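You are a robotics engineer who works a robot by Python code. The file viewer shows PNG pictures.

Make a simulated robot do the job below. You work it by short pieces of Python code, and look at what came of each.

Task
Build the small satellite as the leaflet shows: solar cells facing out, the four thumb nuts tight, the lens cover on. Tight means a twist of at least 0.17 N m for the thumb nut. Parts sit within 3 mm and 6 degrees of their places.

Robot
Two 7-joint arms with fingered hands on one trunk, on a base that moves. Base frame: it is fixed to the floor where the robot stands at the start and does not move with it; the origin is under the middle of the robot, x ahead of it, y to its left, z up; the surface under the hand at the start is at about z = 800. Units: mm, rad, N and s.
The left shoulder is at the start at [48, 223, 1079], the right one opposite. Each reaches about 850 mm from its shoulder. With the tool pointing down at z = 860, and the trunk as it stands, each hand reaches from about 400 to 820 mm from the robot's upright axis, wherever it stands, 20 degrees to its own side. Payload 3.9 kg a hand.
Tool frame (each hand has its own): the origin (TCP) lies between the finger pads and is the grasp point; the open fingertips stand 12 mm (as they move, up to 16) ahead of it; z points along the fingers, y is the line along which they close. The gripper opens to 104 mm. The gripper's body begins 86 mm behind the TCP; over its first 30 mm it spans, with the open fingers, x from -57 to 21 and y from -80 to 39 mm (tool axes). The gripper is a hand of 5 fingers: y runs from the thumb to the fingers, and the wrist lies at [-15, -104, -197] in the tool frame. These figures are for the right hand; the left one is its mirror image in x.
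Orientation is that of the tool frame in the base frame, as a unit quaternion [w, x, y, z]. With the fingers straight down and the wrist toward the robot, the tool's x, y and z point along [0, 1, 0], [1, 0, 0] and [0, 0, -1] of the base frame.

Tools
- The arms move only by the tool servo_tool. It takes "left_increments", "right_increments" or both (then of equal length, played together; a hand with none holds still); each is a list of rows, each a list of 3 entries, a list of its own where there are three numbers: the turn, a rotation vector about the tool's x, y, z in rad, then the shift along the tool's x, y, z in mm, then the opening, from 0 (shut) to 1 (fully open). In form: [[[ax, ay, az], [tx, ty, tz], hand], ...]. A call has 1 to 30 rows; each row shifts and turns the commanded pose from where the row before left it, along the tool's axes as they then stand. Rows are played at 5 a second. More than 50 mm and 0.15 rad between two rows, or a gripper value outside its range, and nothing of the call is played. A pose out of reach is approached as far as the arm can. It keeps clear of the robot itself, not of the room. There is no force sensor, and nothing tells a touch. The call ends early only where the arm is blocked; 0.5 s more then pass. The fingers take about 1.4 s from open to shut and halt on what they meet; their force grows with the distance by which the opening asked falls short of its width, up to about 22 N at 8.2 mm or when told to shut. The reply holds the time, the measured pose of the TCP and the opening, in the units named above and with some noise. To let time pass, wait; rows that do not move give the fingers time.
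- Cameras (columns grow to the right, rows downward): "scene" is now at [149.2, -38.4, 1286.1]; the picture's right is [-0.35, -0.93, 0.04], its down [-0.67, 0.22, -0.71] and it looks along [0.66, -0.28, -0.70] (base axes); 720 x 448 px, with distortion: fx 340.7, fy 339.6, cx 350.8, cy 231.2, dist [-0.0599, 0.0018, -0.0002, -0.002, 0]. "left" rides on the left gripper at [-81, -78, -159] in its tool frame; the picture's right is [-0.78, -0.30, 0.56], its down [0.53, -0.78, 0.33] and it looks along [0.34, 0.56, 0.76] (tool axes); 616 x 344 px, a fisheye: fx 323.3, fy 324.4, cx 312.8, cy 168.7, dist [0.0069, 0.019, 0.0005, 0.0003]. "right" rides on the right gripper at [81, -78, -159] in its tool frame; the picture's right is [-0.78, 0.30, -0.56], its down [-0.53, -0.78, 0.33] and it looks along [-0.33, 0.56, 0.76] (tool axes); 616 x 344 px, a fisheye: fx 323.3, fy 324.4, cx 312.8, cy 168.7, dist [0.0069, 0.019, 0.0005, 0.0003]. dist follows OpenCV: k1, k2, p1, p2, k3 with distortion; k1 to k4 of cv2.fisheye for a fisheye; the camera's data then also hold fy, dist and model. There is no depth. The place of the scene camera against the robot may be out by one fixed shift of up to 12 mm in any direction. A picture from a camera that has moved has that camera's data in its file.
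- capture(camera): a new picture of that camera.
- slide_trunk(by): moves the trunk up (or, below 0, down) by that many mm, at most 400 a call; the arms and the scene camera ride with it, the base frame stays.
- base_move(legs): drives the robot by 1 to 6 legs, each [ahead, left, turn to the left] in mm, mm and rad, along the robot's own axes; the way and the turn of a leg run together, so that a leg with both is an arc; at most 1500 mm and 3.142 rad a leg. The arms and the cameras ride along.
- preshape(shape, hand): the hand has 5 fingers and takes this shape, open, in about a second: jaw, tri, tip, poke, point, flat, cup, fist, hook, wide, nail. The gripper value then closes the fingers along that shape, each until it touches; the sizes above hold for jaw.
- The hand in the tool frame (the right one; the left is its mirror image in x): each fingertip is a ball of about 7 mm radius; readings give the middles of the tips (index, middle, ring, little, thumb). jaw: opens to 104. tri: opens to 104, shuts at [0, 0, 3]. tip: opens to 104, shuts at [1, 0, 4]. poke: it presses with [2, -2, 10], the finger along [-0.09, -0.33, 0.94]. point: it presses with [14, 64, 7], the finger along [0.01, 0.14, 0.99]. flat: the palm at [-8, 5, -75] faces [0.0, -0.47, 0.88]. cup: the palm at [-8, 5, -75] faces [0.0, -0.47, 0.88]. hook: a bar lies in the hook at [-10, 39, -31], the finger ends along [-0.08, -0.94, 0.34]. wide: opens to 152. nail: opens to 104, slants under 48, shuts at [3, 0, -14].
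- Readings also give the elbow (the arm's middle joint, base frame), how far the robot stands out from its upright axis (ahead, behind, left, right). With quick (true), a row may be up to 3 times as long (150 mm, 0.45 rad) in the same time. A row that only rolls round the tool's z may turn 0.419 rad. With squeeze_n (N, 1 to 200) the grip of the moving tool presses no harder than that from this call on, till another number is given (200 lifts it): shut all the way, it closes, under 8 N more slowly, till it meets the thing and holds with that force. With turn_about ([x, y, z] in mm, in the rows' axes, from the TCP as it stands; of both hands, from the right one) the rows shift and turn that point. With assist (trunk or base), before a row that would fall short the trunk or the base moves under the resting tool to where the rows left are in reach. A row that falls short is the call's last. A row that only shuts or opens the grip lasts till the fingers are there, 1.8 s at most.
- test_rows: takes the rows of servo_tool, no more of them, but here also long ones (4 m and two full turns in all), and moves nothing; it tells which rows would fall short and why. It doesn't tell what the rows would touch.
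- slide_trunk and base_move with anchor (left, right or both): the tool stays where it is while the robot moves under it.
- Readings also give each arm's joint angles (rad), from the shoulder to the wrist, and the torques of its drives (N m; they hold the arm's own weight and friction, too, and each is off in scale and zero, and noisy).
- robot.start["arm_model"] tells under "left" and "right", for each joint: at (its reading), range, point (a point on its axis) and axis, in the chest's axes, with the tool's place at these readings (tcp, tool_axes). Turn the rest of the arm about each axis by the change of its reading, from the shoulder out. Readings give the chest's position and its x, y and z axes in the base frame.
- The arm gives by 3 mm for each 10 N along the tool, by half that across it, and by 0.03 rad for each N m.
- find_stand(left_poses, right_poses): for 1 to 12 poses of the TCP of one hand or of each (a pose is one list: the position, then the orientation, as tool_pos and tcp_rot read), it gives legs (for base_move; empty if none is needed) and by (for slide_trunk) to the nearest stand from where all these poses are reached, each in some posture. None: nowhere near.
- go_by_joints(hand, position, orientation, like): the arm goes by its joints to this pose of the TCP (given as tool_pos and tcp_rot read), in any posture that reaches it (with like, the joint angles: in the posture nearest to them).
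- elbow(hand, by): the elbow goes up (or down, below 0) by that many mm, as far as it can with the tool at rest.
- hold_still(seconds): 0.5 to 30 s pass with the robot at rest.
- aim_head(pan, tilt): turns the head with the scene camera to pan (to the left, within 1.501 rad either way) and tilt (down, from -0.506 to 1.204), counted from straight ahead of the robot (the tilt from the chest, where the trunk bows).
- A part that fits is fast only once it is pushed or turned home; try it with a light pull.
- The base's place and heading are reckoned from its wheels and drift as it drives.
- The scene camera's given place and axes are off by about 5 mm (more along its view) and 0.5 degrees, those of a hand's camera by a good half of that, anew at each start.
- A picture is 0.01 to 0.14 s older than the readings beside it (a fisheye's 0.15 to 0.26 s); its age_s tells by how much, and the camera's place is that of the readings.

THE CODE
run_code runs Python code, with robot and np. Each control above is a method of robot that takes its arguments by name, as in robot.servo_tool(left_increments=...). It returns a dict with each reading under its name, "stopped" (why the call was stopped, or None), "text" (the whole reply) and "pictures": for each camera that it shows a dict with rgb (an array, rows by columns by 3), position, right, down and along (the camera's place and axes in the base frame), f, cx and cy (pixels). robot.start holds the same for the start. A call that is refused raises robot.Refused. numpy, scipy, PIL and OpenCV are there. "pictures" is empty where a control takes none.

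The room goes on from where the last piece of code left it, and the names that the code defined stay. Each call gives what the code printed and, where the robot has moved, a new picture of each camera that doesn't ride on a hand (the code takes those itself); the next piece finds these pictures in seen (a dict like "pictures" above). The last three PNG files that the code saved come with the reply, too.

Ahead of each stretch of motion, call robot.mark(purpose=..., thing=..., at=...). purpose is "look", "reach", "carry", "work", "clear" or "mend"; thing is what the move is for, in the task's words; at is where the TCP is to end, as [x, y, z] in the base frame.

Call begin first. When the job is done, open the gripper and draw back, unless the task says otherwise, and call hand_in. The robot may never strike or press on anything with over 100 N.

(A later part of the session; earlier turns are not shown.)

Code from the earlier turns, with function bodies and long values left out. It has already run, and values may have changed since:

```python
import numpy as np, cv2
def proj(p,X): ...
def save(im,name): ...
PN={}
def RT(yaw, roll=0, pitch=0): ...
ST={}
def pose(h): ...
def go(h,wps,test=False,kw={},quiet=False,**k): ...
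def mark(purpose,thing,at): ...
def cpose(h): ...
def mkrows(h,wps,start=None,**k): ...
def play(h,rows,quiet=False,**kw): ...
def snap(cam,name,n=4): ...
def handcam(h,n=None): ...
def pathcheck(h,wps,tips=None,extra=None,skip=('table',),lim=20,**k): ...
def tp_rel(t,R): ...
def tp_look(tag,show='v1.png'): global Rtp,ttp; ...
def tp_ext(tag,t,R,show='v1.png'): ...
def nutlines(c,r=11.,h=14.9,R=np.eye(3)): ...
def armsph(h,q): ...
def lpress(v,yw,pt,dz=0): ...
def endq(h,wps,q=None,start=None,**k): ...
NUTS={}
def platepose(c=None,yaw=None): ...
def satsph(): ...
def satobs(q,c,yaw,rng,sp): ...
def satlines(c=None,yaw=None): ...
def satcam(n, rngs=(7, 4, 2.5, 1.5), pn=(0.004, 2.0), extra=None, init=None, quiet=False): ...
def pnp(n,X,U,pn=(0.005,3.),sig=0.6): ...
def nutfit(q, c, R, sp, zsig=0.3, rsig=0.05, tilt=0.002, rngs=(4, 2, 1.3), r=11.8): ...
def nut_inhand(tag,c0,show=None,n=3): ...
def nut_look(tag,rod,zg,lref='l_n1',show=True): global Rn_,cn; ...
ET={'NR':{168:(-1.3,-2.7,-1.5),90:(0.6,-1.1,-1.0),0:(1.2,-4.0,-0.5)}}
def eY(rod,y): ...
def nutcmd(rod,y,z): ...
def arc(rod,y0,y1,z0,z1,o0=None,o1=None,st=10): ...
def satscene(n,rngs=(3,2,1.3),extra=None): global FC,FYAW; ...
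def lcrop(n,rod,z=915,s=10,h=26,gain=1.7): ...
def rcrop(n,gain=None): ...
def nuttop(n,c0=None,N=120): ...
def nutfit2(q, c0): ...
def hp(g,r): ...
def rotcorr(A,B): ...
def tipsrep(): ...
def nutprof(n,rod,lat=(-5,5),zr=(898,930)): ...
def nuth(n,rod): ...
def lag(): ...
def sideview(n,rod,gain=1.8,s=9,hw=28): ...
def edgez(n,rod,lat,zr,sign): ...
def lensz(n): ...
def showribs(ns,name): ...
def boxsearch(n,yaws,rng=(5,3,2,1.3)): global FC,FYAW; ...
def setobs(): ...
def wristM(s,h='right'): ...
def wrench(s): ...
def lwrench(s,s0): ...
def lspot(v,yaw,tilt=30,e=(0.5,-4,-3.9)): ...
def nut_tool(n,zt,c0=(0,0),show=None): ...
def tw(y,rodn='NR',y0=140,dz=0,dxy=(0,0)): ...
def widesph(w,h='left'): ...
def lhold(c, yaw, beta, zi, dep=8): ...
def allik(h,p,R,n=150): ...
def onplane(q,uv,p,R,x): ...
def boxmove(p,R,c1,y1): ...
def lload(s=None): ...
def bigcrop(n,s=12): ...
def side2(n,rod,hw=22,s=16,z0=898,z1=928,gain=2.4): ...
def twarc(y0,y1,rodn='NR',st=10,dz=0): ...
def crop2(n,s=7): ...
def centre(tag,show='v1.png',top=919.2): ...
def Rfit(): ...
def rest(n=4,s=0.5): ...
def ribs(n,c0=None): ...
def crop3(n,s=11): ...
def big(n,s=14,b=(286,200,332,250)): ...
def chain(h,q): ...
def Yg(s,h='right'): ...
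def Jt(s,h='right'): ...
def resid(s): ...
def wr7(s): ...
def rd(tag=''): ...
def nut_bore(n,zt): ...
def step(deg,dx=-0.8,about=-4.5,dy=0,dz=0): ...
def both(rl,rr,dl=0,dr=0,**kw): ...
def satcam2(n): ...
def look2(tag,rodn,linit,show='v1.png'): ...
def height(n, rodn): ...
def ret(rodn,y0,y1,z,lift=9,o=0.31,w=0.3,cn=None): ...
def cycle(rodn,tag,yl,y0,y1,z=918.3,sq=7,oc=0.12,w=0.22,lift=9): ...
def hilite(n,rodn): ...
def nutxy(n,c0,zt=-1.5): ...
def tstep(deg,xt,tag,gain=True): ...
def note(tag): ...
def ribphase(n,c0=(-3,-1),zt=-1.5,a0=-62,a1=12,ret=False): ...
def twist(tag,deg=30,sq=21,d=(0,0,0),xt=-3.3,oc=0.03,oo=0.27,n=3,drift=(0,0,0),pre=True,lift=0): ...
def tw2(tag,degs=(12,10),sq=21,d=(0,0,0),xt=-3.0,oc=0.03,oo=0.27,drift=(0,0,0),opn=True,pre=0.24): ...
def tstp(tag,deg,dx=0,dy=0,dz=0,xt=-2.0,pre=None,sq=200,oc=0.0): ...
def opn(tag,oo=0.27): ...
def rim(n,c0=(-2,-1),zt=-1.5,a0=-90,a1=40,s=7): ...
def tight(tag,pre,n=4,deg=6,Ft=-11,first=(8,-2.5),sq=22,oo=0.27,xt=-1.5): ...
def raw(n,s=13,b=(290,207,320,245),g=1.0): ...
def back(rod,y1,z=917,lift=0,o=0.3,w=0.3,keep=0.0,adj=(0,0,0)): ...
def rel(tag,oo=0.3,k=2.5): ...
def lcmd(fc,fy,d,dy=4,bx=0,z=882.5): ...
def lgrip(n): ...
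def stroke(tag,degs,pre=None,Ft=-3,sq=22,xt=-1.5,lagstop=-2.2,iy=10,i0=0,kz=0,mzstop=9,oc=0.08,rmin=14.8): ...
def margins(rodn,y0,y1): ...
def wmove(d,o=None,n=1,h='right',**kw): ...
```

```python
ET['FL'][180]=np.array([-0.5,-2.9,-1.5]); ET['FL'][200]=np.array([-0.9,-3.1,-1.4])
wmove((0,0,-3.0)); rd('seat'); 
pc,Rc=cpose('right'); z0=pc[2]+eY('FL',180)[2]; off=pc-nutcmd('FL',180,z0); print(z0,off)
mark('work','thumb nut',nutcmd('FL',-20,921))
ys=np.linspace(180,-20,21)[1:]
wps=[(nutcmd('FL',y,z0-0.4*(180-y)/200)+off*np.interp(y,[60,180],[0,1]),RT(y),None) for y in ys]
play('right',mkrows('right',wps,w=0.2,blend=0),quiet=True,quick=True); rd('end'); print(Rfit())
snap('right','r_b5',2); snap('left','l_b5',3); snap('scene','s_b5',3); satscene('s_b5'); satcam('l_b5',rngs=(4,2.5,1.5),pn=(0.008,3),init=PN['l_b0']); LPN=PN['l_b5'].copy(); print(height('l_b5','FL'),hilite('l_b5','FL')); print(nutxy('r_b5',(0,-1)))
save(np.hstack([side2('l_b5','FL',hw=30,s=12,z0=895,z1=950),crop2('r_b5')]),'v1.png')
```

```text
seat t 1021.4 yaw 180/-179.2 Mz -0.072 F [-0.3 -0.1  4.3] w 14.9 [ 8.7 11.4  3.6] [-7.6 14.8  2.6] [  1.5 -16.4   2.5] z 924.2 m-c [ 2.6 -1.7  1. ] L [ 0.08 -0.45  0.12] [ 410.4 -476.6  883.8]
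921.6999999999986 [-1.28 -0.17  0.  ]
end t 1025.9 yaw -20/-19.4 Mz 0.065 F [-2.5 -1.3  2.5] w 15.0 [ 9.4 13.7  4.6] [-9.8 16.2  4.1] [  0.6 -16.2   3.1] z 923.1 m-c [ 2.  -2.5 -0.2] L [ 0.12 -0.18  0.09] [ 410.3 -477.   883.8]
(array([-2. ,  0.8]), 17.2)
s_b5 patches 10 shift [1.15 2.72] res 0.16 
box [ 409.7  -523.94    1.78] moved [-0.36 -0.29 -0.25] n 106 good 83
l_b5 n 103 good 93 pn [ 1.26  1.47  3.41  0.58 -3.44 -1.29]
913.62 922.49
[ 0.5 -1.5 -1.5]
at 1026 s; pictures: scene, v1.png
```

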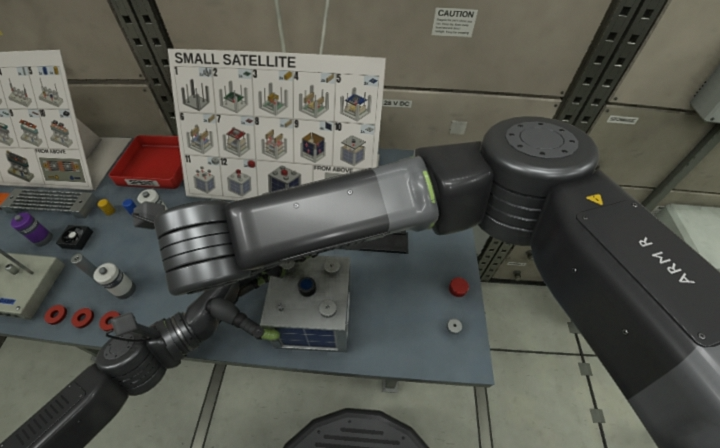

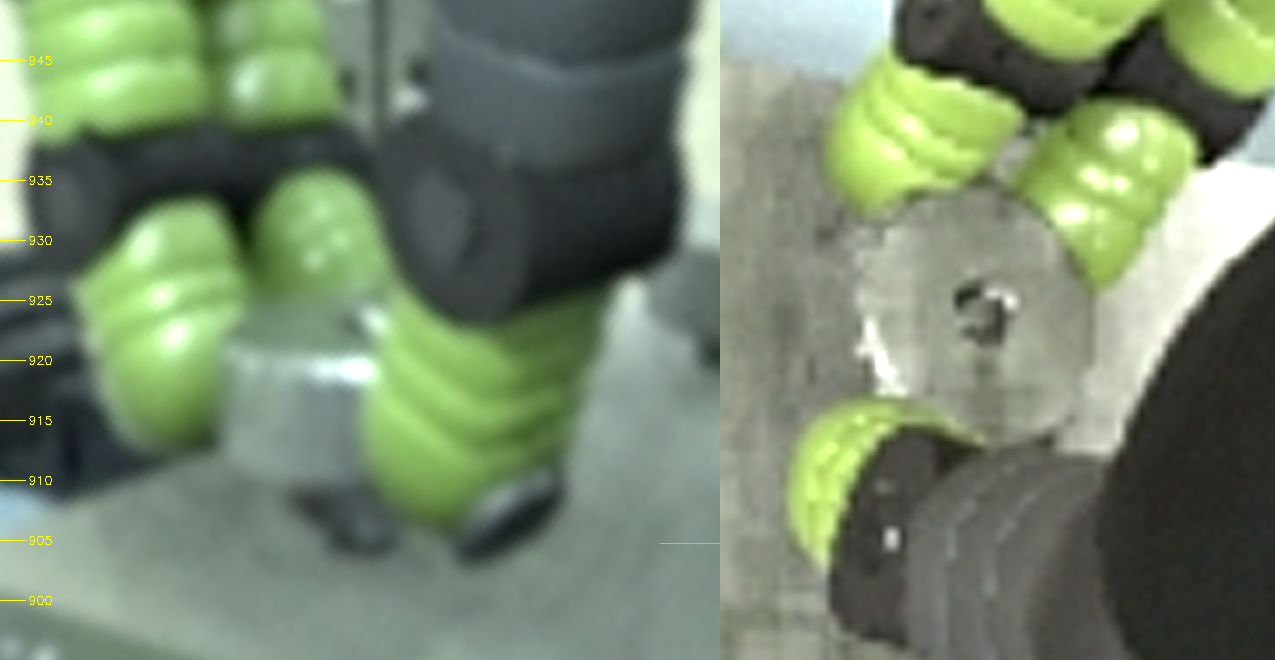

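```python
HT={}
yl=-20
for i,z in enumerate((920.6,920.2)):
    mark('work','thumb nut',nutcmd('FL',-25,z))
    ok=cycle('FL','c%d'%i,yl,185,-25,z=z,sq=9,oc=0.1,w=0.24,lift=5); yl=-25; print(nutxy('r_c%d'%i,(0,-1)))
    if not ok: break
snap('scene','s_c',3); satscene('s_c')
save(np.hstack([side2('l_c%d'%i,'FL',hw=30,s=12,z0=895,z1=950),crop2('r_c%d'%i)]),'v1.png')
```

```text
c0 grip t 1031.4 yaw -175/-174.4 Mz -0.005 F [-0.2  0.6  0.8] w 17.6 [ 9.4 15.1  3.2] [-7.8 15.3  4.5] [ -0.5 -16.7   2.6] z 921.2 m-c [ 1.3 -2.1 -0.9] L [ 0.23 -0.34  0.17] [ 410.4 -477.   883.6]
c0 end t 1035.2 yaw -25/-24.6 Mz 0.133 F [-2.5 -3.2 -0.5] w 17.6 [ 9.4 15.1  3.2] [-9.1 16.9  4. ] [  0.5 -15.3   3. ] z 921.0 m-c [ 2.6 -1.  -1.6] L [0.27 0.11 0.15] [ 411.  -476.1  882.9]
    (array([0.6, 0.4]), 17.1) (array([-1.2,  1.7]), 17.1) head bottom 913.17
[-0.65 -0.5  -1.5 ]
c1 grip t 1040.3 yaw -175/-174.1 Mz 0.013 F [-0.1  1.5 -0.2] w 21.3 [ 7.8 15.7  2.6] [-8.8 16.1  2.8] [ -0.1 -17.    2.1] z 921.8 m-c [ 0.9 -2.7  0.1] L [0.12 0.   0.13] [ 411.  -476.   883.1]
c1 end t 1044.2 yaw -25/-24.1 Mz 0.015 F [-0.  -1.6  0.8] w 19.6 [ 9.6 15.9  3.2] [-9.5 15.7  3.7] [  0.7 -14.5   1.5] z 921.0 m-c [ 0.2 -2.5 -1.2] L [ 0.08 -0.02  0.16] [ 410.9 -476.   883.1]
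    (array([-0.9,  0.5]), 17.5) (array([0.2, 2.2]), 16.7) head bottom 912.46
[ 0.15  0.65 -1.5 ]
s_c patches 10 shift [0.96 2.97] res 0.17 
box [ 409.47 -524.32    1.64] moved [-0.24 -0.37 -0.13] n 101 good 81
at 1044 s; pictures: scene, v1.png
```

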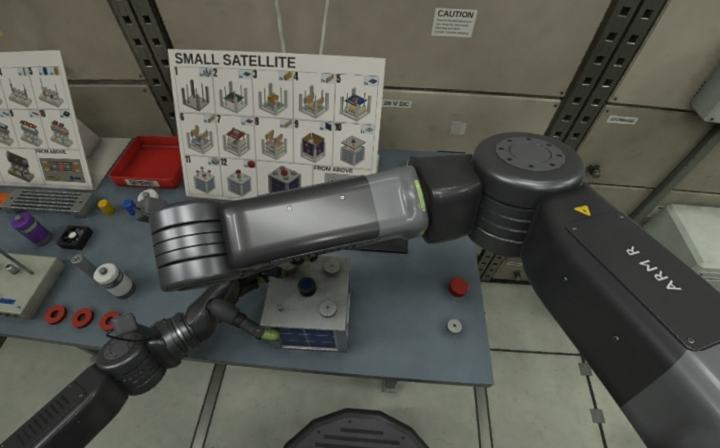

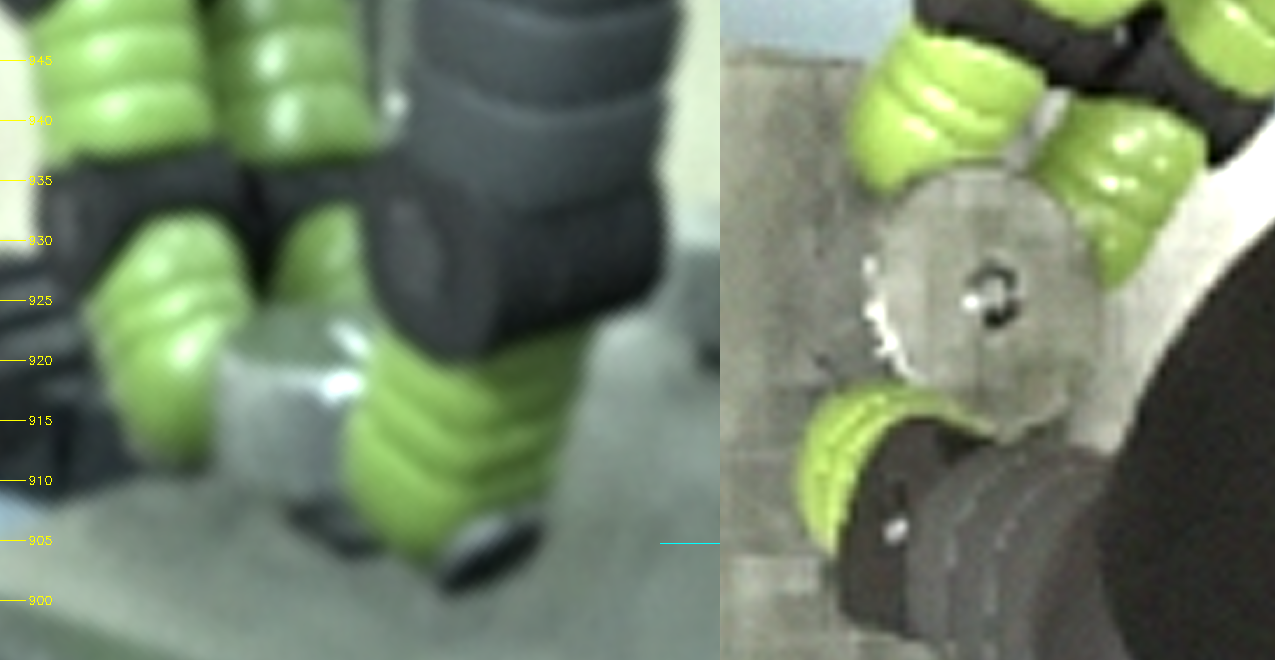

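```python
for i,z in zip(range(2,7),(919.9,919.5,919.1,918.8,918.6)):
    mark('work','thumb nut',nutcmd('FL',-25,z))
    ok=cycle('FL','c%d'%i,yl,185,-25,z=z,sq=9,oc=0.1,w=0.24,lift=5); yl=-25; print(nutxy('r_c%d'%i,(0,-1)))
    if not ok or HT['c%d'%i]<910.3: break
snap('scene','s_c',3); satscene('s_c'); lgrip('l_c%d'%i)
save(np.hstack([side2('l_c%d'%i,'FL',hw=30,s=12,z0=895,z1=950),crop2('r_c%d'%i)]),'v1.png')
```

```text
c2 grip t 1049.3 yaw -175/-174.0 Mz -0.000 F [-0.   1.5 -0. ] w 20.6 [ 8.2 16.8  2.8] [-8.  16.7  4. ] [  0.1 -17.7   3.4] z 920.1 m-c [-0.5 -1.9 -1.3] L [0.16 0.11 0.1 ] [ 410.9 -476.1  883. ]
c2 end t 1053.1 yaw -25/-24.1 Mz 0.092 F [-0.5 -1.3  1.6] w 17.0 [ 8.1 16.   4.1] [-9.1 16.3  4. ] [ -1.  -15.    4.1] z 921.8 m-c [ 0.5 -1.5 -0.1] L [0.31 0.15 0.17] [ 410.8 -476.1  883. ]
    (array([0.2, 0.5]), 18.2) (array([-0.8,  1.8]), 16.8) head bottom 911.91
[-0.35  0.   -1.5 ]
c3 grip t 1058.6 yaw -175/-174.2 Mz 0.038 F [ 0.2  0.6 -0.5] w 19.1 [ 9.3 13.9  2.9] [-9.4 14.5  2.8] [ -0.4 -16.7   2.8] z 919.4 m-c [ 1.  -1.7 -1.6] L [0.31 0.03 0.13] [ 410.9 -476.1  883. ]
c3 end t 1062.4 yaw -25/-24.3 Mz 0.051 F [-0.8 -3.2  0.6] w 17.4 [ 9.2 15.4  4.5] [-9.2 16.1  3.9] [  1.3 -15.5   2.5] z 920.1 m-c [ 1.3 -2.2 -1.4] L [0.21 0.41 0.17] [ 410.8 -476.1  883. ]
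    (array([-0.5,  0.2]), 16.9) (array([-0.5,  1.4]), 17.0) head bottom 911.3
[-0.15  0.   -1.5 ]
c4 grip t 1067.8 yaw -175/-174.0 Mz 0.024 F [-0.5  1.2  0.2] w 18.3 [ 8.9 13.9  3.5] [-9.3 14.5  4.1] [  0.5 -16.5   2.9] z 918.7 m-c [ 0.4 -1.6 -1.9] L [0.28 0.15 0.14] [ 410.8 -476.1  883.2]
c4 end t 1071.7 yaw -25/-24.2 Mz -0.020 F [-0.6 -2.2  0.2] w 17.1 [ 8.9 13.9  3.5] [-9.4 15.3  3.3] [  1.1 -15.8   3.3] z 919.8 m-c [ 3.4 -2.1 -1.3] L [0.33 0.05 0.14] [ 410.7 -476.2  883.1]
    (array([-0.7,  0.2]), 16.7) (array([-1.3,  0.7]), 16.7) head bottom 910.8
[-2.35 -1.35 -1.5 ]
c5 grip t 1077.0 yaw -175/-173.9 Mz 0.024 F [-0.4 -0.  -0.4] w 19.6 [ 7.6 14.8  4.4] [-9.4 15.3  3.3] [  0.7 -17.    2.4] z 918.2 m-c [-0.1 -1.9 -2.1] L [0.23 0.16 0.12] [ 410.8 -476.2  883.1]
c5 end t 1080.8 yaw -25/-24.1 Mz 0.133 F [ 0.3 -3.8  1.7] w 14.7 [ 9.9 14.8  4.7] [-9.2 14.   3.9] [  1.  -13.9   2.6] z 919.3 m-c [ 2.2 -2.9 -1.5] L [0.17 0.43 0.15] [ 410.8 -476.1  883.1]
    (array([-1.3,  0.1]), 17.2) (array([0.9, 1.9]), 15.8) head bottom 910.17
[-0.85  0.65 -1.5 ]
s_c patches 11 shift [0.86 2.36] res 0.11 
box [ 409.04 -524.44    1.49] moved [-0.43 -0.12 -0.15] n 95 good 75
left tips in box frame [[68.0, 50.1, 887.5], [66.0, 46.6, 869.4], [66.7, 51.6, 852.8], [-64.5, 41.1, 880.9]]
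at 1081 s; pictures: scene, v1.png
```

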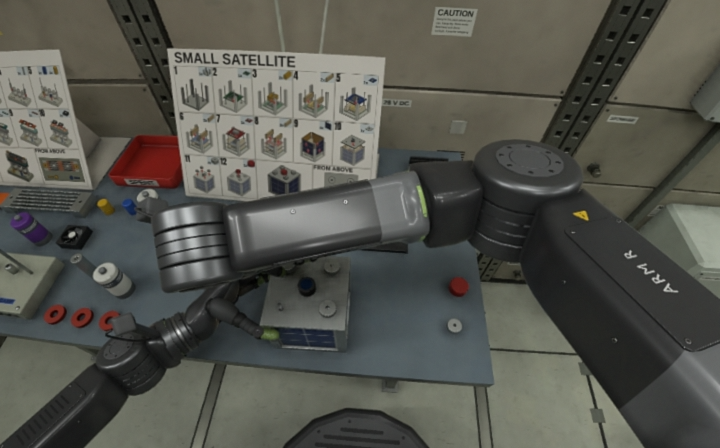

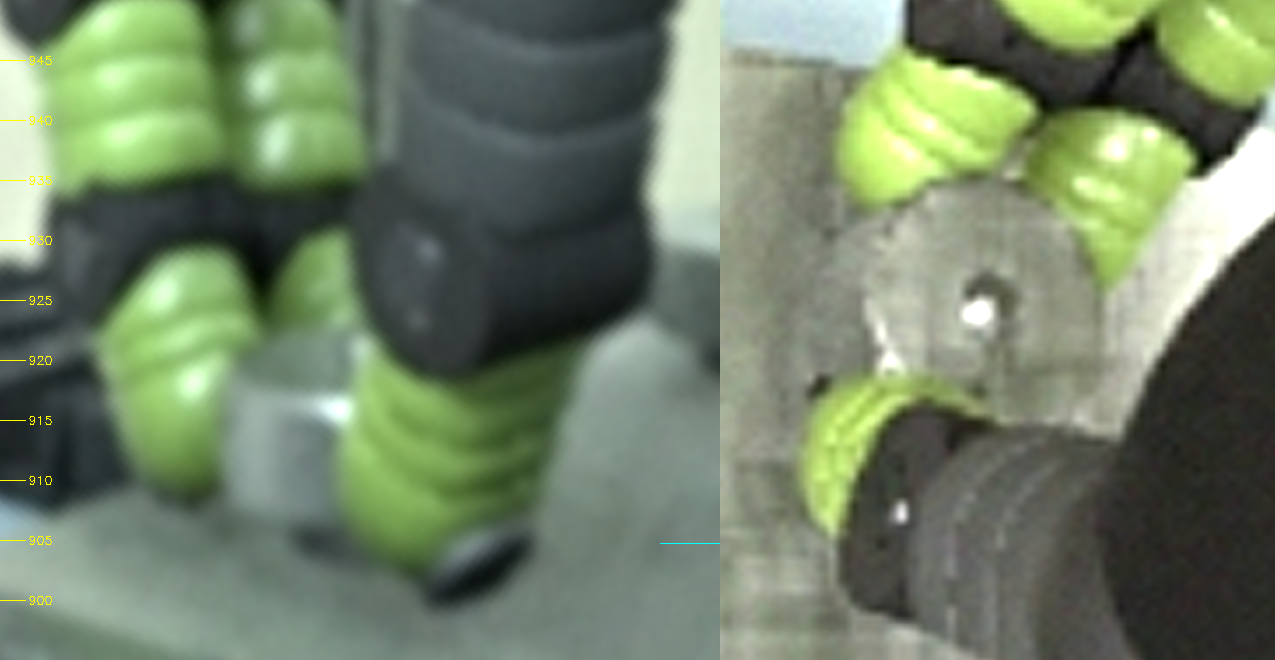

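```python
mark('work','thumb nut',nutcmd('FL',-25,918.6))
ok=cycle('FL','c6',-25,185,75,z=918.8,sq=11,oc=0.1,w=0.24,lift=5); print(nutxy('r_c6',(0,-1)))
save(np.hstack([side2('l_c6','FL',hw=30,s=12,z0=895,z1=950),crop2('r_c6')]),'v1.png')
```

```text
c6 grip t 1086.1 yaw -175/-174.2 Mz -0.006 F [ 0.6  3.  -0.5] w 19.1 [ 8.9 13.8  2.9] [-9.2 14.9  3.2] [ -0.3 -17.1   2.8] z 919.7 m-c [ 1.1 -2.2 -0.6] L [0.25 0.59 0.17] [ 410.8 -476.1  883.1]
c6 end t 1088.5 yaw 75/76.0 Mz 0.106 F [ 2.   0.1 -2.3] w 17.4 [ 8.8 15.   4.4] [-8.2 15.6  2.7] [  1.1 -14.6   2.9] z 920.4 m-c [ 1.2 -3.7 -0.9] L [0.2  0.45 0.09] [ 410.8 -476.   883.1]
    (array([-1. , -0.1]), 17.1) (array([-0.2,  1.5]), 16.2) head bottom 909.75
[ 0.   -0.15 -1.5 ]
at 1088 s; pictures: scene, v1.png
```

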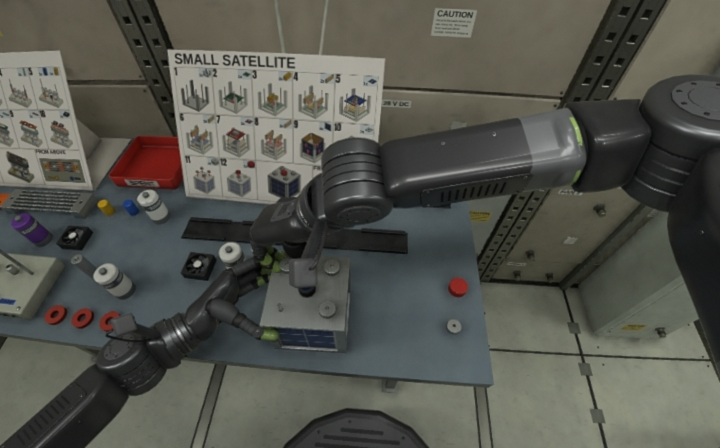

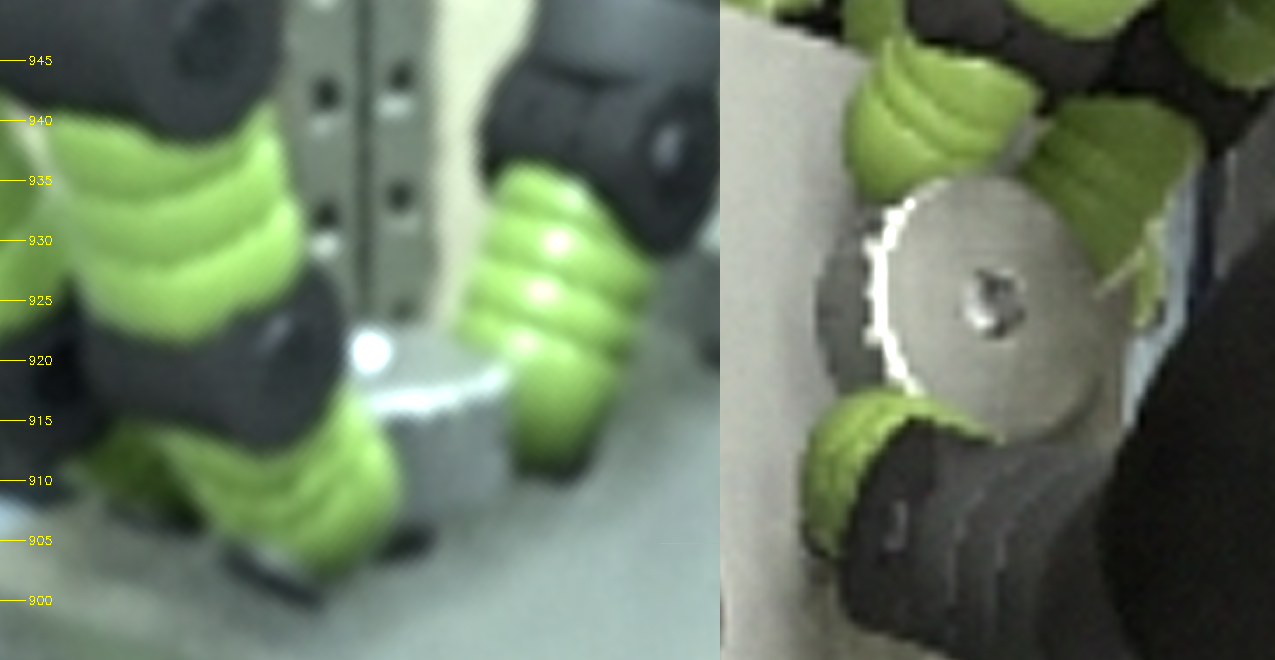

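```python
tags=stroke('d',(9,9,9,9,9),Ft=-5.5,iy=9,lagstop=-5,xt=-0.7,mzstop=0.24,kz=0.08)
save(np.hstack([raw('r_'+t,s=9,b=(285,205,320,245)) for t in ['c6']+tags]),'v1.png'); snap('scene','s_d',3); satscene('s_d')
```

```text
d0 t 1089.4 yaw 66/66.9 Mz 0.013 F [ 0.7  2.1 -0.8] w 15.4 [ 8.9 13.7  3.9] [-9.3 13.5  3.4] [  2.  -14.9   2.7] z 919.6 m-c [ 0.7 -3.4 -1.4] L [0.14 0.09 0.08] [ 410.8 -476.   883.1]
d1 t 1090.3 yaw 57/57.8 Mz 0.067 F [-3.3  2.3 -2.1] w 15.0 [ 8.9 13.7  3.9] [-7.8 13.4  3.8] [  2.  -14.9   2.7] z 919.9 m-c [-0.9 -2.1 -1. ] L [ 0.17 -0.55  0.1 ] [ 411.  -476.   883.2]
d2 t 1091.3 yaw 48/49.0 Mz -0.045 F [-3.5  0.5 -1.7] w 15.1 [ 8.9 13.7  3.9] [-7.8 13.4  3.8] [  2.  -14.9   2.7] z 919.9 m-c [-1.5 -1.5 -0.8] L [ 0.22 -0.7   0.09] [ 411.  -476.2  883.2]
d3 t 1092.0 yaw 39/40.2 Mz 0.038 F [-6.2  2.6 -1.2] w 14.2 [ 8.9 13.7  3.9] [-8.6 14.   3.3] [  0.5 -14.9   3.1] z 919.3 m-c [-2.1  0.6 -1.2] L [ 0.02 -0.51  0.11] [ 411.2 -476.1  883.2]
d4 t 1092.7 yaw 30/31.2 Mz 0.119 F [-5.6  3.2 -1.6] w 14.6 [ 8.9 13.7  3.9] [-8.6 14.   3.3] [  0.1 -15.1   2.8] z 919.3 m-c [-1.8  1.  -1. ] L [ 0.01 -0.52  0.12] [ 411.3 -476.1  883.2]
s_d patches 11 shift [1.29 3.15] res 0.15 
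box [ 410.08 -524.81    1.32] moved [ 1.04 -0.37 -0.17] n 103 good 82
at 1093 s; pictures: scene, v1.png
```

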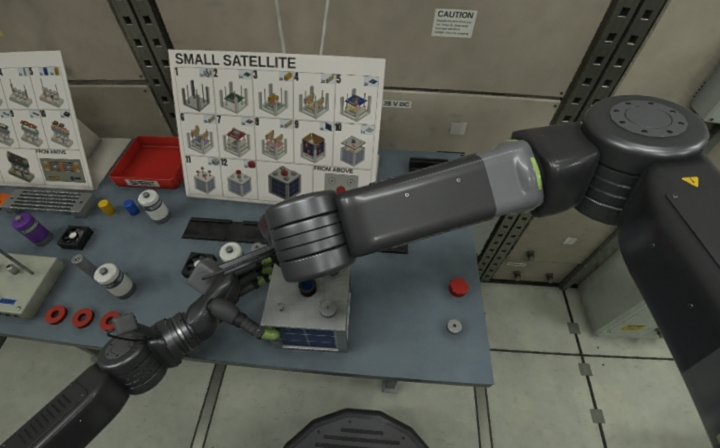

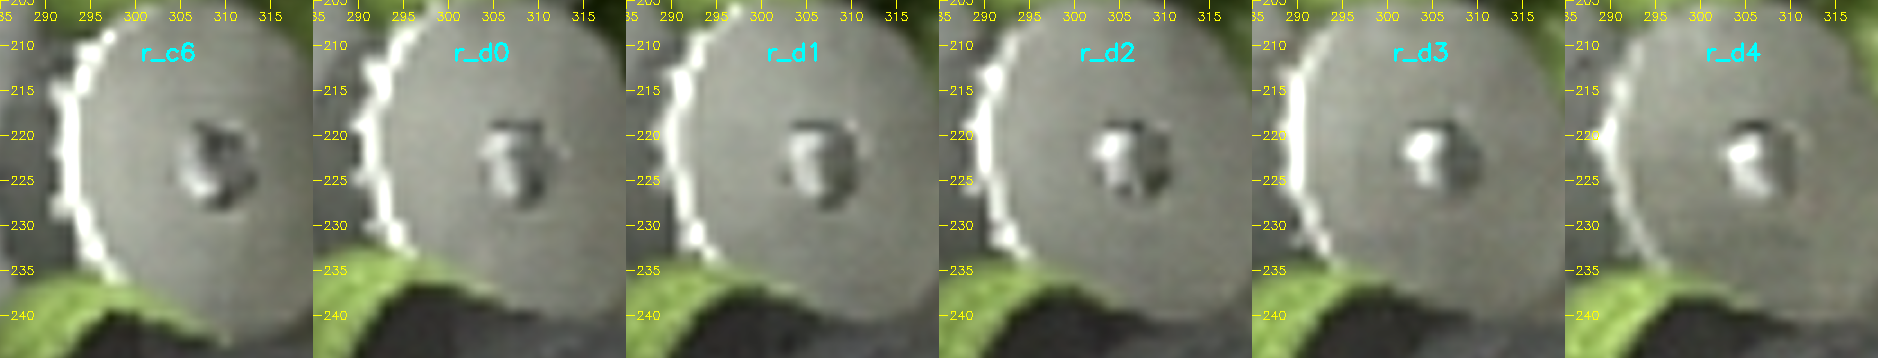

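```python
tags=stroke('d',(18,18,9,9),Ft=-5.5,iy=9,lagstop=-5,xt=-0.7,mzstop=0.24,kz=0.08,i0=5)
save(np.hstack([raw('r_'+t,s=10,b=(285,205,320,245)) for t in ['d4']+tags]),'v1.png'); snap('scene','s_d',3); satscene('s_d')
```

```text
d5 t 1093.7 yaw 12/13.2 Mz 0.028 F [-6.9  1.9 -2.6] w 14.7 [ 8.9 13.7  3.9] [-8.9 14.7  4. ] [  0.1 -15.1   2.8] z 918.5 m-c [-1.9  1.5 -1.5] L [ 0.09 -0.38  0.14] [ 411.3 -476.4  883.2]
d6 t 1094.6 yaw -6/-4.8 Mz 0.133 F [-3.7  3.6  1.2] w 14.7 [ 9.  13.9  2.9] [-7.3 15.5  4.4] [ -0.4 -15.    2.8] z 918.2 m-c [-1.6  1.  -1.6] L [ 0.09 -0.43  0.12] [ 411.2 -476.5  883.2]
d7 t 1095.4 yaw -15/-14.1 Mz 0.169 F [-5.1  1.6  0.5] w 14.7 [ 9.  13.9  2.9] [-7.3 15.5  4.4] [ -0.4 -15.    2.8] z 918.2 m-c [-0.9  1.5 -1.7] L [ 0.18 -0.29  0.11] [ 409.1 -477.2  883.7]
d8 t 1096.2 yaw -24/-22.8 Mz 0.149 F [-5.2  2.7  1.6] w 15.1 [ 8.6 13.7  4.2] [-7.5 14.9  3.2] [  0.9 -14.9   2.9] z 918.2 m-c [-0.4  1.5 -1.8] L [ 0.14 -0.03  0.15] [ 409.  -477.2  883.7]
s_d patches 11 shift [1.34 2.  ] res 0.18 
box [ 409.24 -525.75    1.32] moved [-0.84 -0.94 -0.01] n 102 good 80
at 1096 s; pictures: scene, v1.png
```

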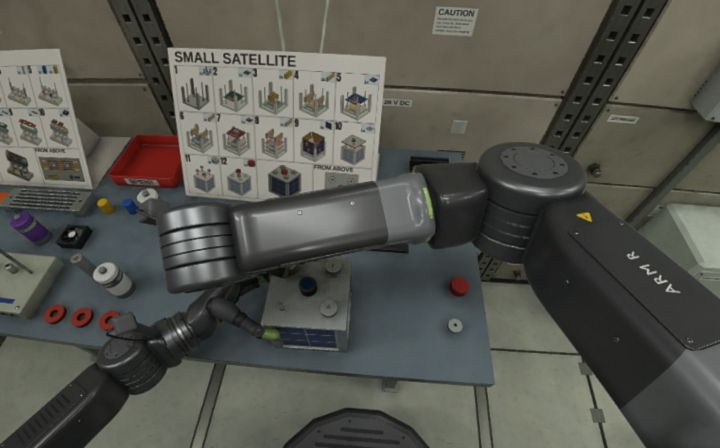

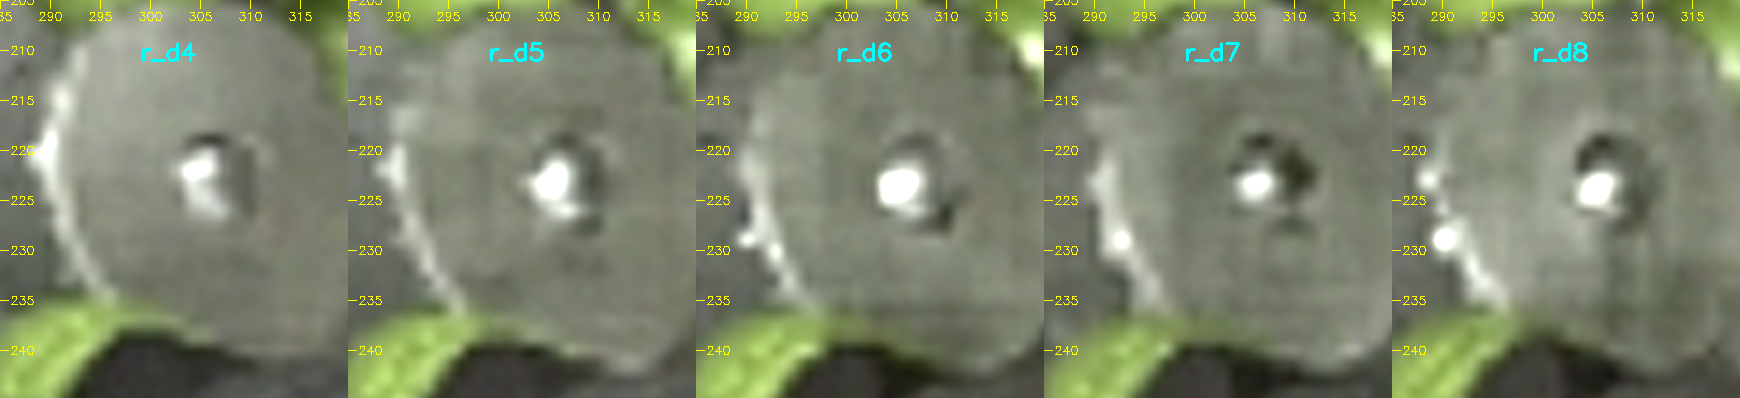

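```python
rel('e',oo=0.29)
mark('work','thumb nut',nutcmd('FL',65,918.5))
print(back('FL',65,z=918.5,lift=3,o=0.29,w=0.26,adj=(0.5,0,0)))
c=centre('e0',top=919.2,show='v2.png'); print(proj(handcam('right'),c))
snap('left','l_e0',3); satcam('l_e0',rngs=(4,2.5,1.5),pn=(0.008,3),init=LPN); save(side2('l_e0','FL',hw=35,s=12,z0=893,z1=940),'v1.png')
```

```text
open t 1097.9 yaw -24/-23.0 Mz -0.023 F [-0. -0.  3.] w 30.2 [ 8.8 22.   4.4] [-7.1 21.8  3.2] [ -0.2 -22.8   3.5] z 918.5 m-c [ 0.3 -2.  -1.5] L [ 0.19 -0.14  0.12] [ 408.9 -477.1  883.6]
nut [ 0.65 -1.65 -1.5 ] px [306.51 225.44]
back t 1100.2 yaw 65/66.0 Mz 0.030 F [-0.   0.3 -0.1] w 30.3 [ 8.8 22.   4.4] [-7.1 21.8  3.2] [ -0.4 -22.3   3.8] z 918.2 m-c [ 0.7 -1.8 -2.7] L [0.21 0.18 0.15] [ 408.9 -477.   883.6]
[ 2.77 -1.41 -0.55]
r_e0 n 77 good 73 pn [ 0.6   1.48 -1.08  2.14 -1.3  -2.7 ]
vision [ 442.02 -491.23  917.44] [66.01  0.01 -0.11] vis-cmd [ 1.1  -3.32 -3.47] [ 0.1  -0.04  1.01]
nut in tool [ 0.    0.1  -1.76] world [ 442.06 -491.14  919.2 ]
[308.45 223.38]
l_e0 n 100 good 93 pn [-1.65  1.27  2.29  2.16 -2.69 -2.81]
at 1100 s; pictures: scene, v2.png, v1.png
```

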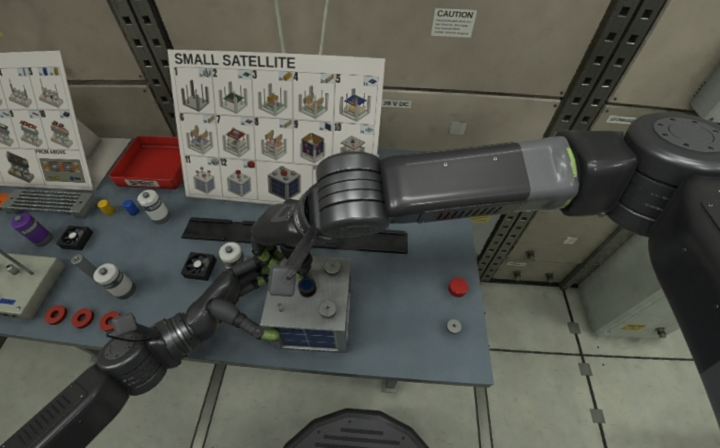

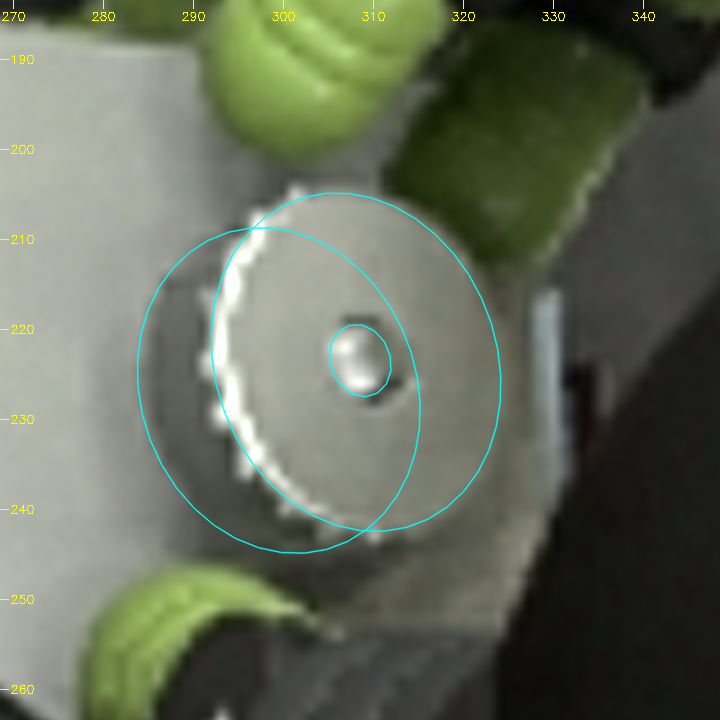

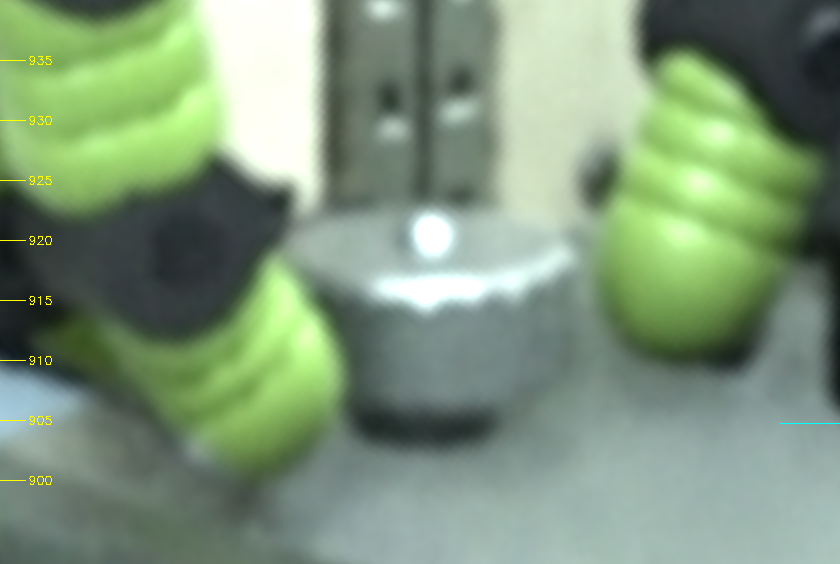

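```python
mark('work','thumb nut',nutcmd('FL',10,918.5))
tags=stroke('f',(9,9,9,9,9),pre=(-0.5,0.6,-0.8),Ft=-6,iy=9,lagstop=-5,xt=-0.7,mzstop=0.25)
save(np.hstack([raw('r_'+t,s=9,b=(285,205,320,245)) for t in ['e0']+tags]),'v1.png'); snap('scene','s_d',3); satscene('s_d')
```

```text
f0 t 1101.7 yaw 56/57.1 Mz -0.007 F [-2.2  1.  -1.7] w 16.5 [ 8.7 12.9  3.1] [-9.  16.   2.5] [ -1.1 -15.4   1.7] z 919.4 m-c [-1.1 -1.5 -2.2] L [ 0.26 -0.18  0.09] [ 409.  -477.   883.6]
f1 t 1102.5 yaw 47/48.4 Mz 0.152 F [-5.1  1.4 -2.6] w 15.9 [ 9.8 13.1  2.6] [-7.5 16.2  2.8] [ -2.6 -13.6   2.5] z 919.4 m-c [-2.1 -0.9 -2.2] L [ 0.14 -0.39  0.14] [ 409.2 -476.9  883.7]
f2 t 1103.4 yaw 38/39.3 Mz 0.308 F [-6.4  1.5 -1.3] w 15.5 [ 9.8 13.1  2.6] [-8.3 15.9  3.5] [ -2.6 -13.6   2.5] z 918.2 m-c [-1.8 -0.2 -3.3] L [ 0.2  -0.87  0.11] [ 409.5 -477.   883.7]
f3 t 1104.2 yaw 29/30.3 Mz 0.219 F [-4.9  2.4  0.6] w 15.4 [ 9.8 13.1  2.6] [-7.8 16.3  3.3] [ -0.3 -14.9   1.6] z 917.8 m-c [-2.2 -0.4 -3.6] L [ 0.24 -0.67  0.09] [ 409.5 -477.1  883.7]
f4 t 1104.9 yaw 20/21.8 Mz 0.218 F [-4.8  3.2 -1.3] w 15.2 [ 9.6 14.   3.8] [-7.8 16.3  3.3] [ -0.3 -14.9   1.6] z 918.1 m-c [-1.6  0.  -3.3] L [ 0.12 -0.38  0.11] [ 409.6 -477.1  883.7]
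s_d patches 12 shift [0.99 2.4 ] res 0.15 
box [ 409.61 -525.48    0.87] moved [ 0.38  0.27 -0.45] n 91 good 74
at 1105 s; pictures: scene, v1.png
```

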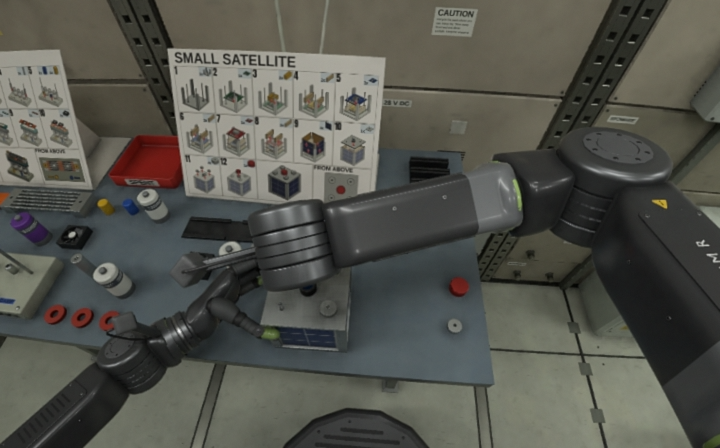

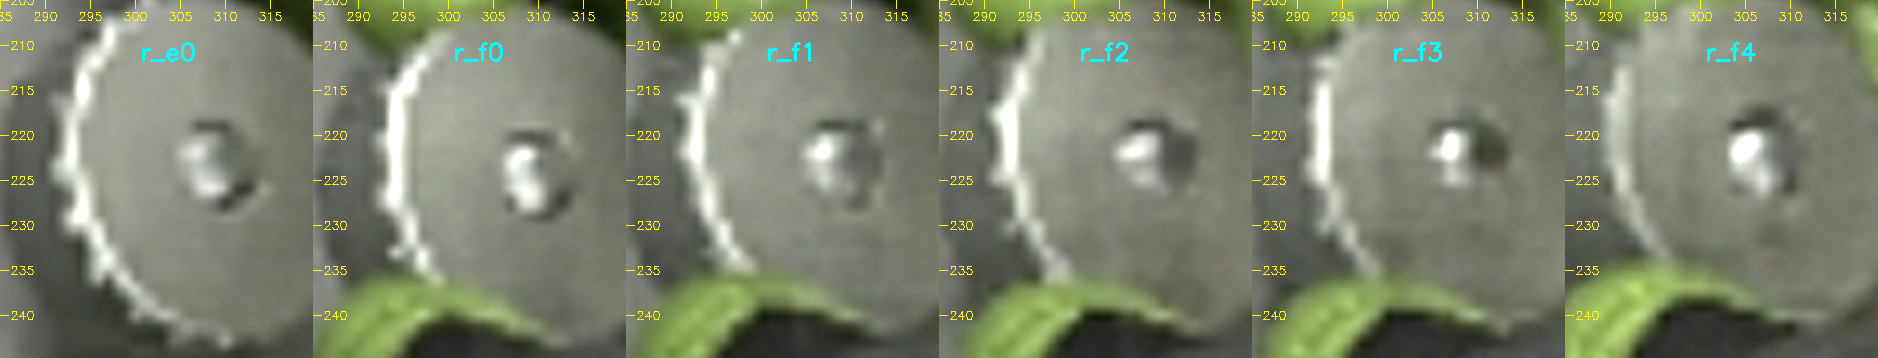

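```python
tags=stroke('f',(9,9,9),Ft=-6,iy=9,lagstop=-5,xt=-0.7,mzstop=0.26,i0=5)
rel('g',oo=0.3)
save(np.hstack([raw('r_'+t,s=10,b=(285,205,320,245)) for t in ['f4']+tags+['g']]),'v1.png'); snap('scene','s_d',3); satscene('s_d')
```

```text
f5 t 1105.7 yaw 11/12.7 Mz 0.203 F [-10.4  -2.8  -2.5] w 16.3 [ 8.3 10.9  3.3] [-10.1  14.5   3. ] [12.6 -5.3  0.4] z 919.7 m-c [-0.2  2.2 -1.6] L [-0.11  0.79  0.08] [ 411.  -478.7  884. ]
f6 t 1106.6 yaw 2/2.9 Mz 0.036 F [-9.9 -2.5  0.4] w 12.6 [8.  9.1 1.8] [-9.3 13.5  3.2] [11.2 -1.3 -1.9] z 919.8 m-c [ 0.4  3.1 -1.5] L [0.36 0.74 0.1 ] [ 409.8 -479.2  884.1]
f7 t 1107.7 yaw -7/-6.2 Mz -0.108 F [-8.  -2.9  3.3] w 9.2 [8.3 7.5 3.6] [-7.5 12.9  4.4] [10.1 -4.2  0.3] z 919.9 m-c [ 2.7  0.5 -1.4] L [0.5  0.72 0.16] [ 409.1 -478.4  883.2]
halt (array([-3.2, -0.3]), 13.8)
open t 1109.4 yaw -7/-6.2 Mz -0.048 F [0.2 0.1 0.6] w 33.2 [ 8.5 21.8  3.6] [-9.7 21.7  4.1] [ -0.6 -23.5   3.6] z 918.4 m-c [ 0.7 -2.2 -2.9] L [0.45 0.78 0.15] [ 408.6 -479.9  882.9]
nut [-4.1  -3.65 -1.5 ] px [311.59 231.86]
s_d patches 11 shift [0.69 2.72] res 0.13 
box [ 406.83 -526.99    0.93] moved [-2.79 -1.51  0.06] n 91 good 72
at 1109 s; pictures: scene, v1.png
```

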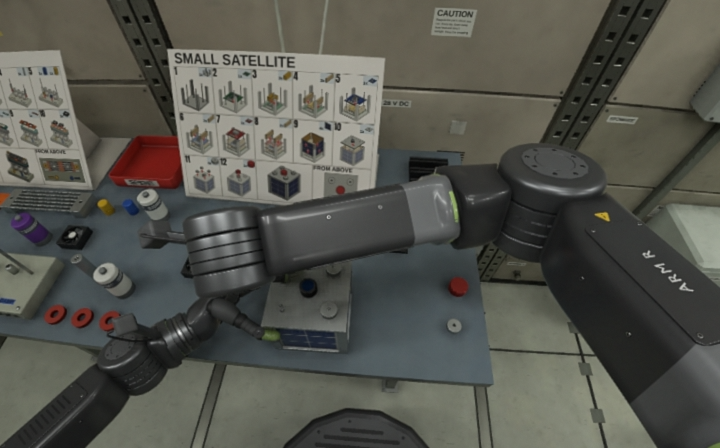

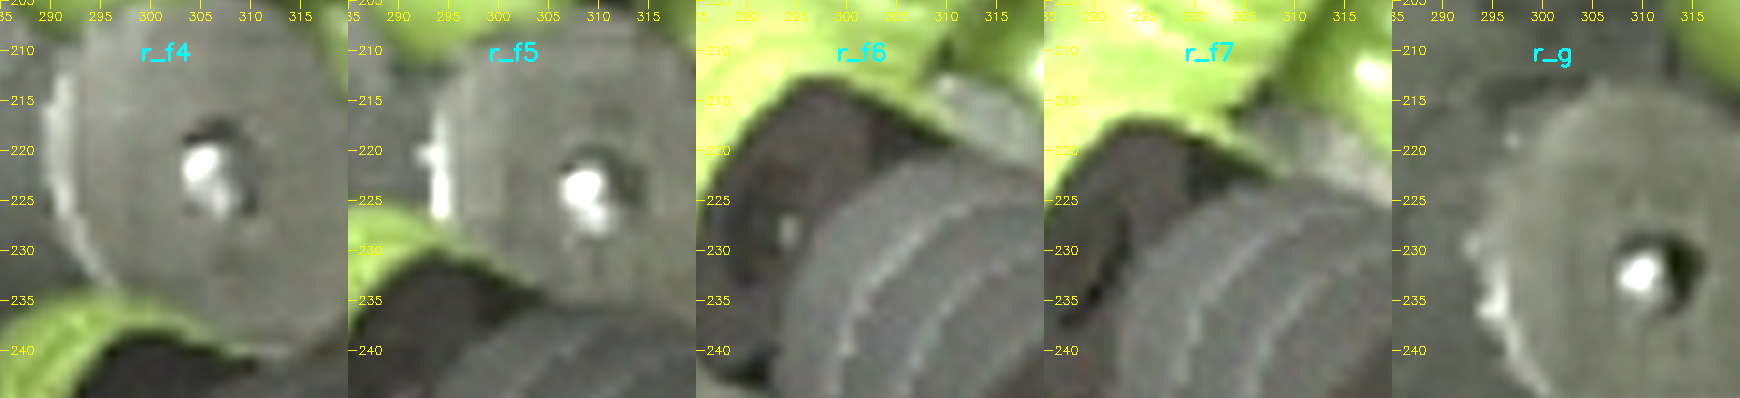

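```python
def stroke(tag,degs,pre=None,Ft=-3,sq=22,xt=-1.5,lagstop=-2.2,iy=10,i0=0,kz=0,mzstop=9,oc=0.08,rmin=14.8):
    tags=[]; F=np.array([Ft+2.5,0,0.]) if pre is not None else wr7(ST)[:3]; hi=0
    for i,deg in enumerate(degs):
        mz,F,r=tstp(tag+str(i+i0),deg,dx=float(np.clip((Ft-F[0])/2.0,-2.5,1.2)),dy=float(np.clip(-F[1]/4,-1,1)),dz=float(np.clip(-F[2]*kz,-0.7,0.7)),pre=pre if i==0 else None,sq=sq,oc=oc,xt=xt); tags.append(tag+str(i+i0))
        f=np.array(ST['right_fingertips']); hi=hi+1 if mz>mzstop else 0
        if r[1]<rmin or ST['stopped'] or f[4,0]<lagstop or f[4,0]>4.5 or f[4,1]>-11.5 or f[0,1]<iy or ST['right_grip_width']<12 or hi>=2: print('halt',r); break
    return tags
NUTS['FL']=919.2; setobs()
N4=np.array([404.9,-763.2,814.9]); pc,Rc=cpose('right'); YP=160
hov=N4+[0,0,18]-np.array([1.5,-1.0,-0.5])-RT(YP)@np.array([-0.5,-0.3,0])
wps=[(pc+[-2,-2,32],RT(-3),0.33,10),(np.r_[420,-660,955],RT(95),0.35,30),(hov+[0,6,50],RT(YP-8),0.35,30),(hov,RT(YP),0.35,15)]
pathcheck('right',wps,blend=25,w=0.2)
mark('reach','thumb nut',N4)
go('right',wps,blend=25,w=0.2,kw=dict(quick=True),quiet=True); rd('hover')
snap('right','r_n4a',3); p,R=pose('right'); c=nut_tool('r_n4a',p[2]-814.9,show='v2.png'); print(c,p+R@c)
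snap('scene','s_n4a',3); satscene('s_n4a')
```

```text
22 rows; margin 0.12 err 0.0 end elbow [  363. -1038.  1103.] q [ 1.28  0.7  -1.65  1.78  1.92 -1.45 -1.78] {'nutFL': (2.0, 'thumbtip', [445.0, -485.0, 924.0]), 'sat': (8.6, 'middletip', [445.0, -485.0, 924.0]), 'rodFL': (12.0, 'thumbtip', [445.0, -485.0, 924.0]), 'n4': (9.8, 'thumbtip', [403.0, -763.0, 833.0]), 'n3': (17.9, 'middletip', [403.0, -763.0, 833.0])}
hover t 1115.0 yaw 160/160.7 Mz -0.005 F [-0.2 -0.1  0.1] w 34.5 [ 9.5 25.4  4.1] [-8.5 24.4  4.1] [  0.  -25.9   2.5] z 833.2 m-c [ 5.4 -2.8 -0.2] L [ 1.1  -0.1   0.27] [ 410.4 -477.6  884.7]
[-1.9  0.2 18.3] [ 408.76 -763.43  814.91]
s_n4a patches 11 shift [0.21 2.5 ] res 0.12 
box [ 407.94 -525.5     0.54] moved [ 1.11  1.49 -0.39] n 178 good 154
at 1115 s; pictures: scene, v2.png
```

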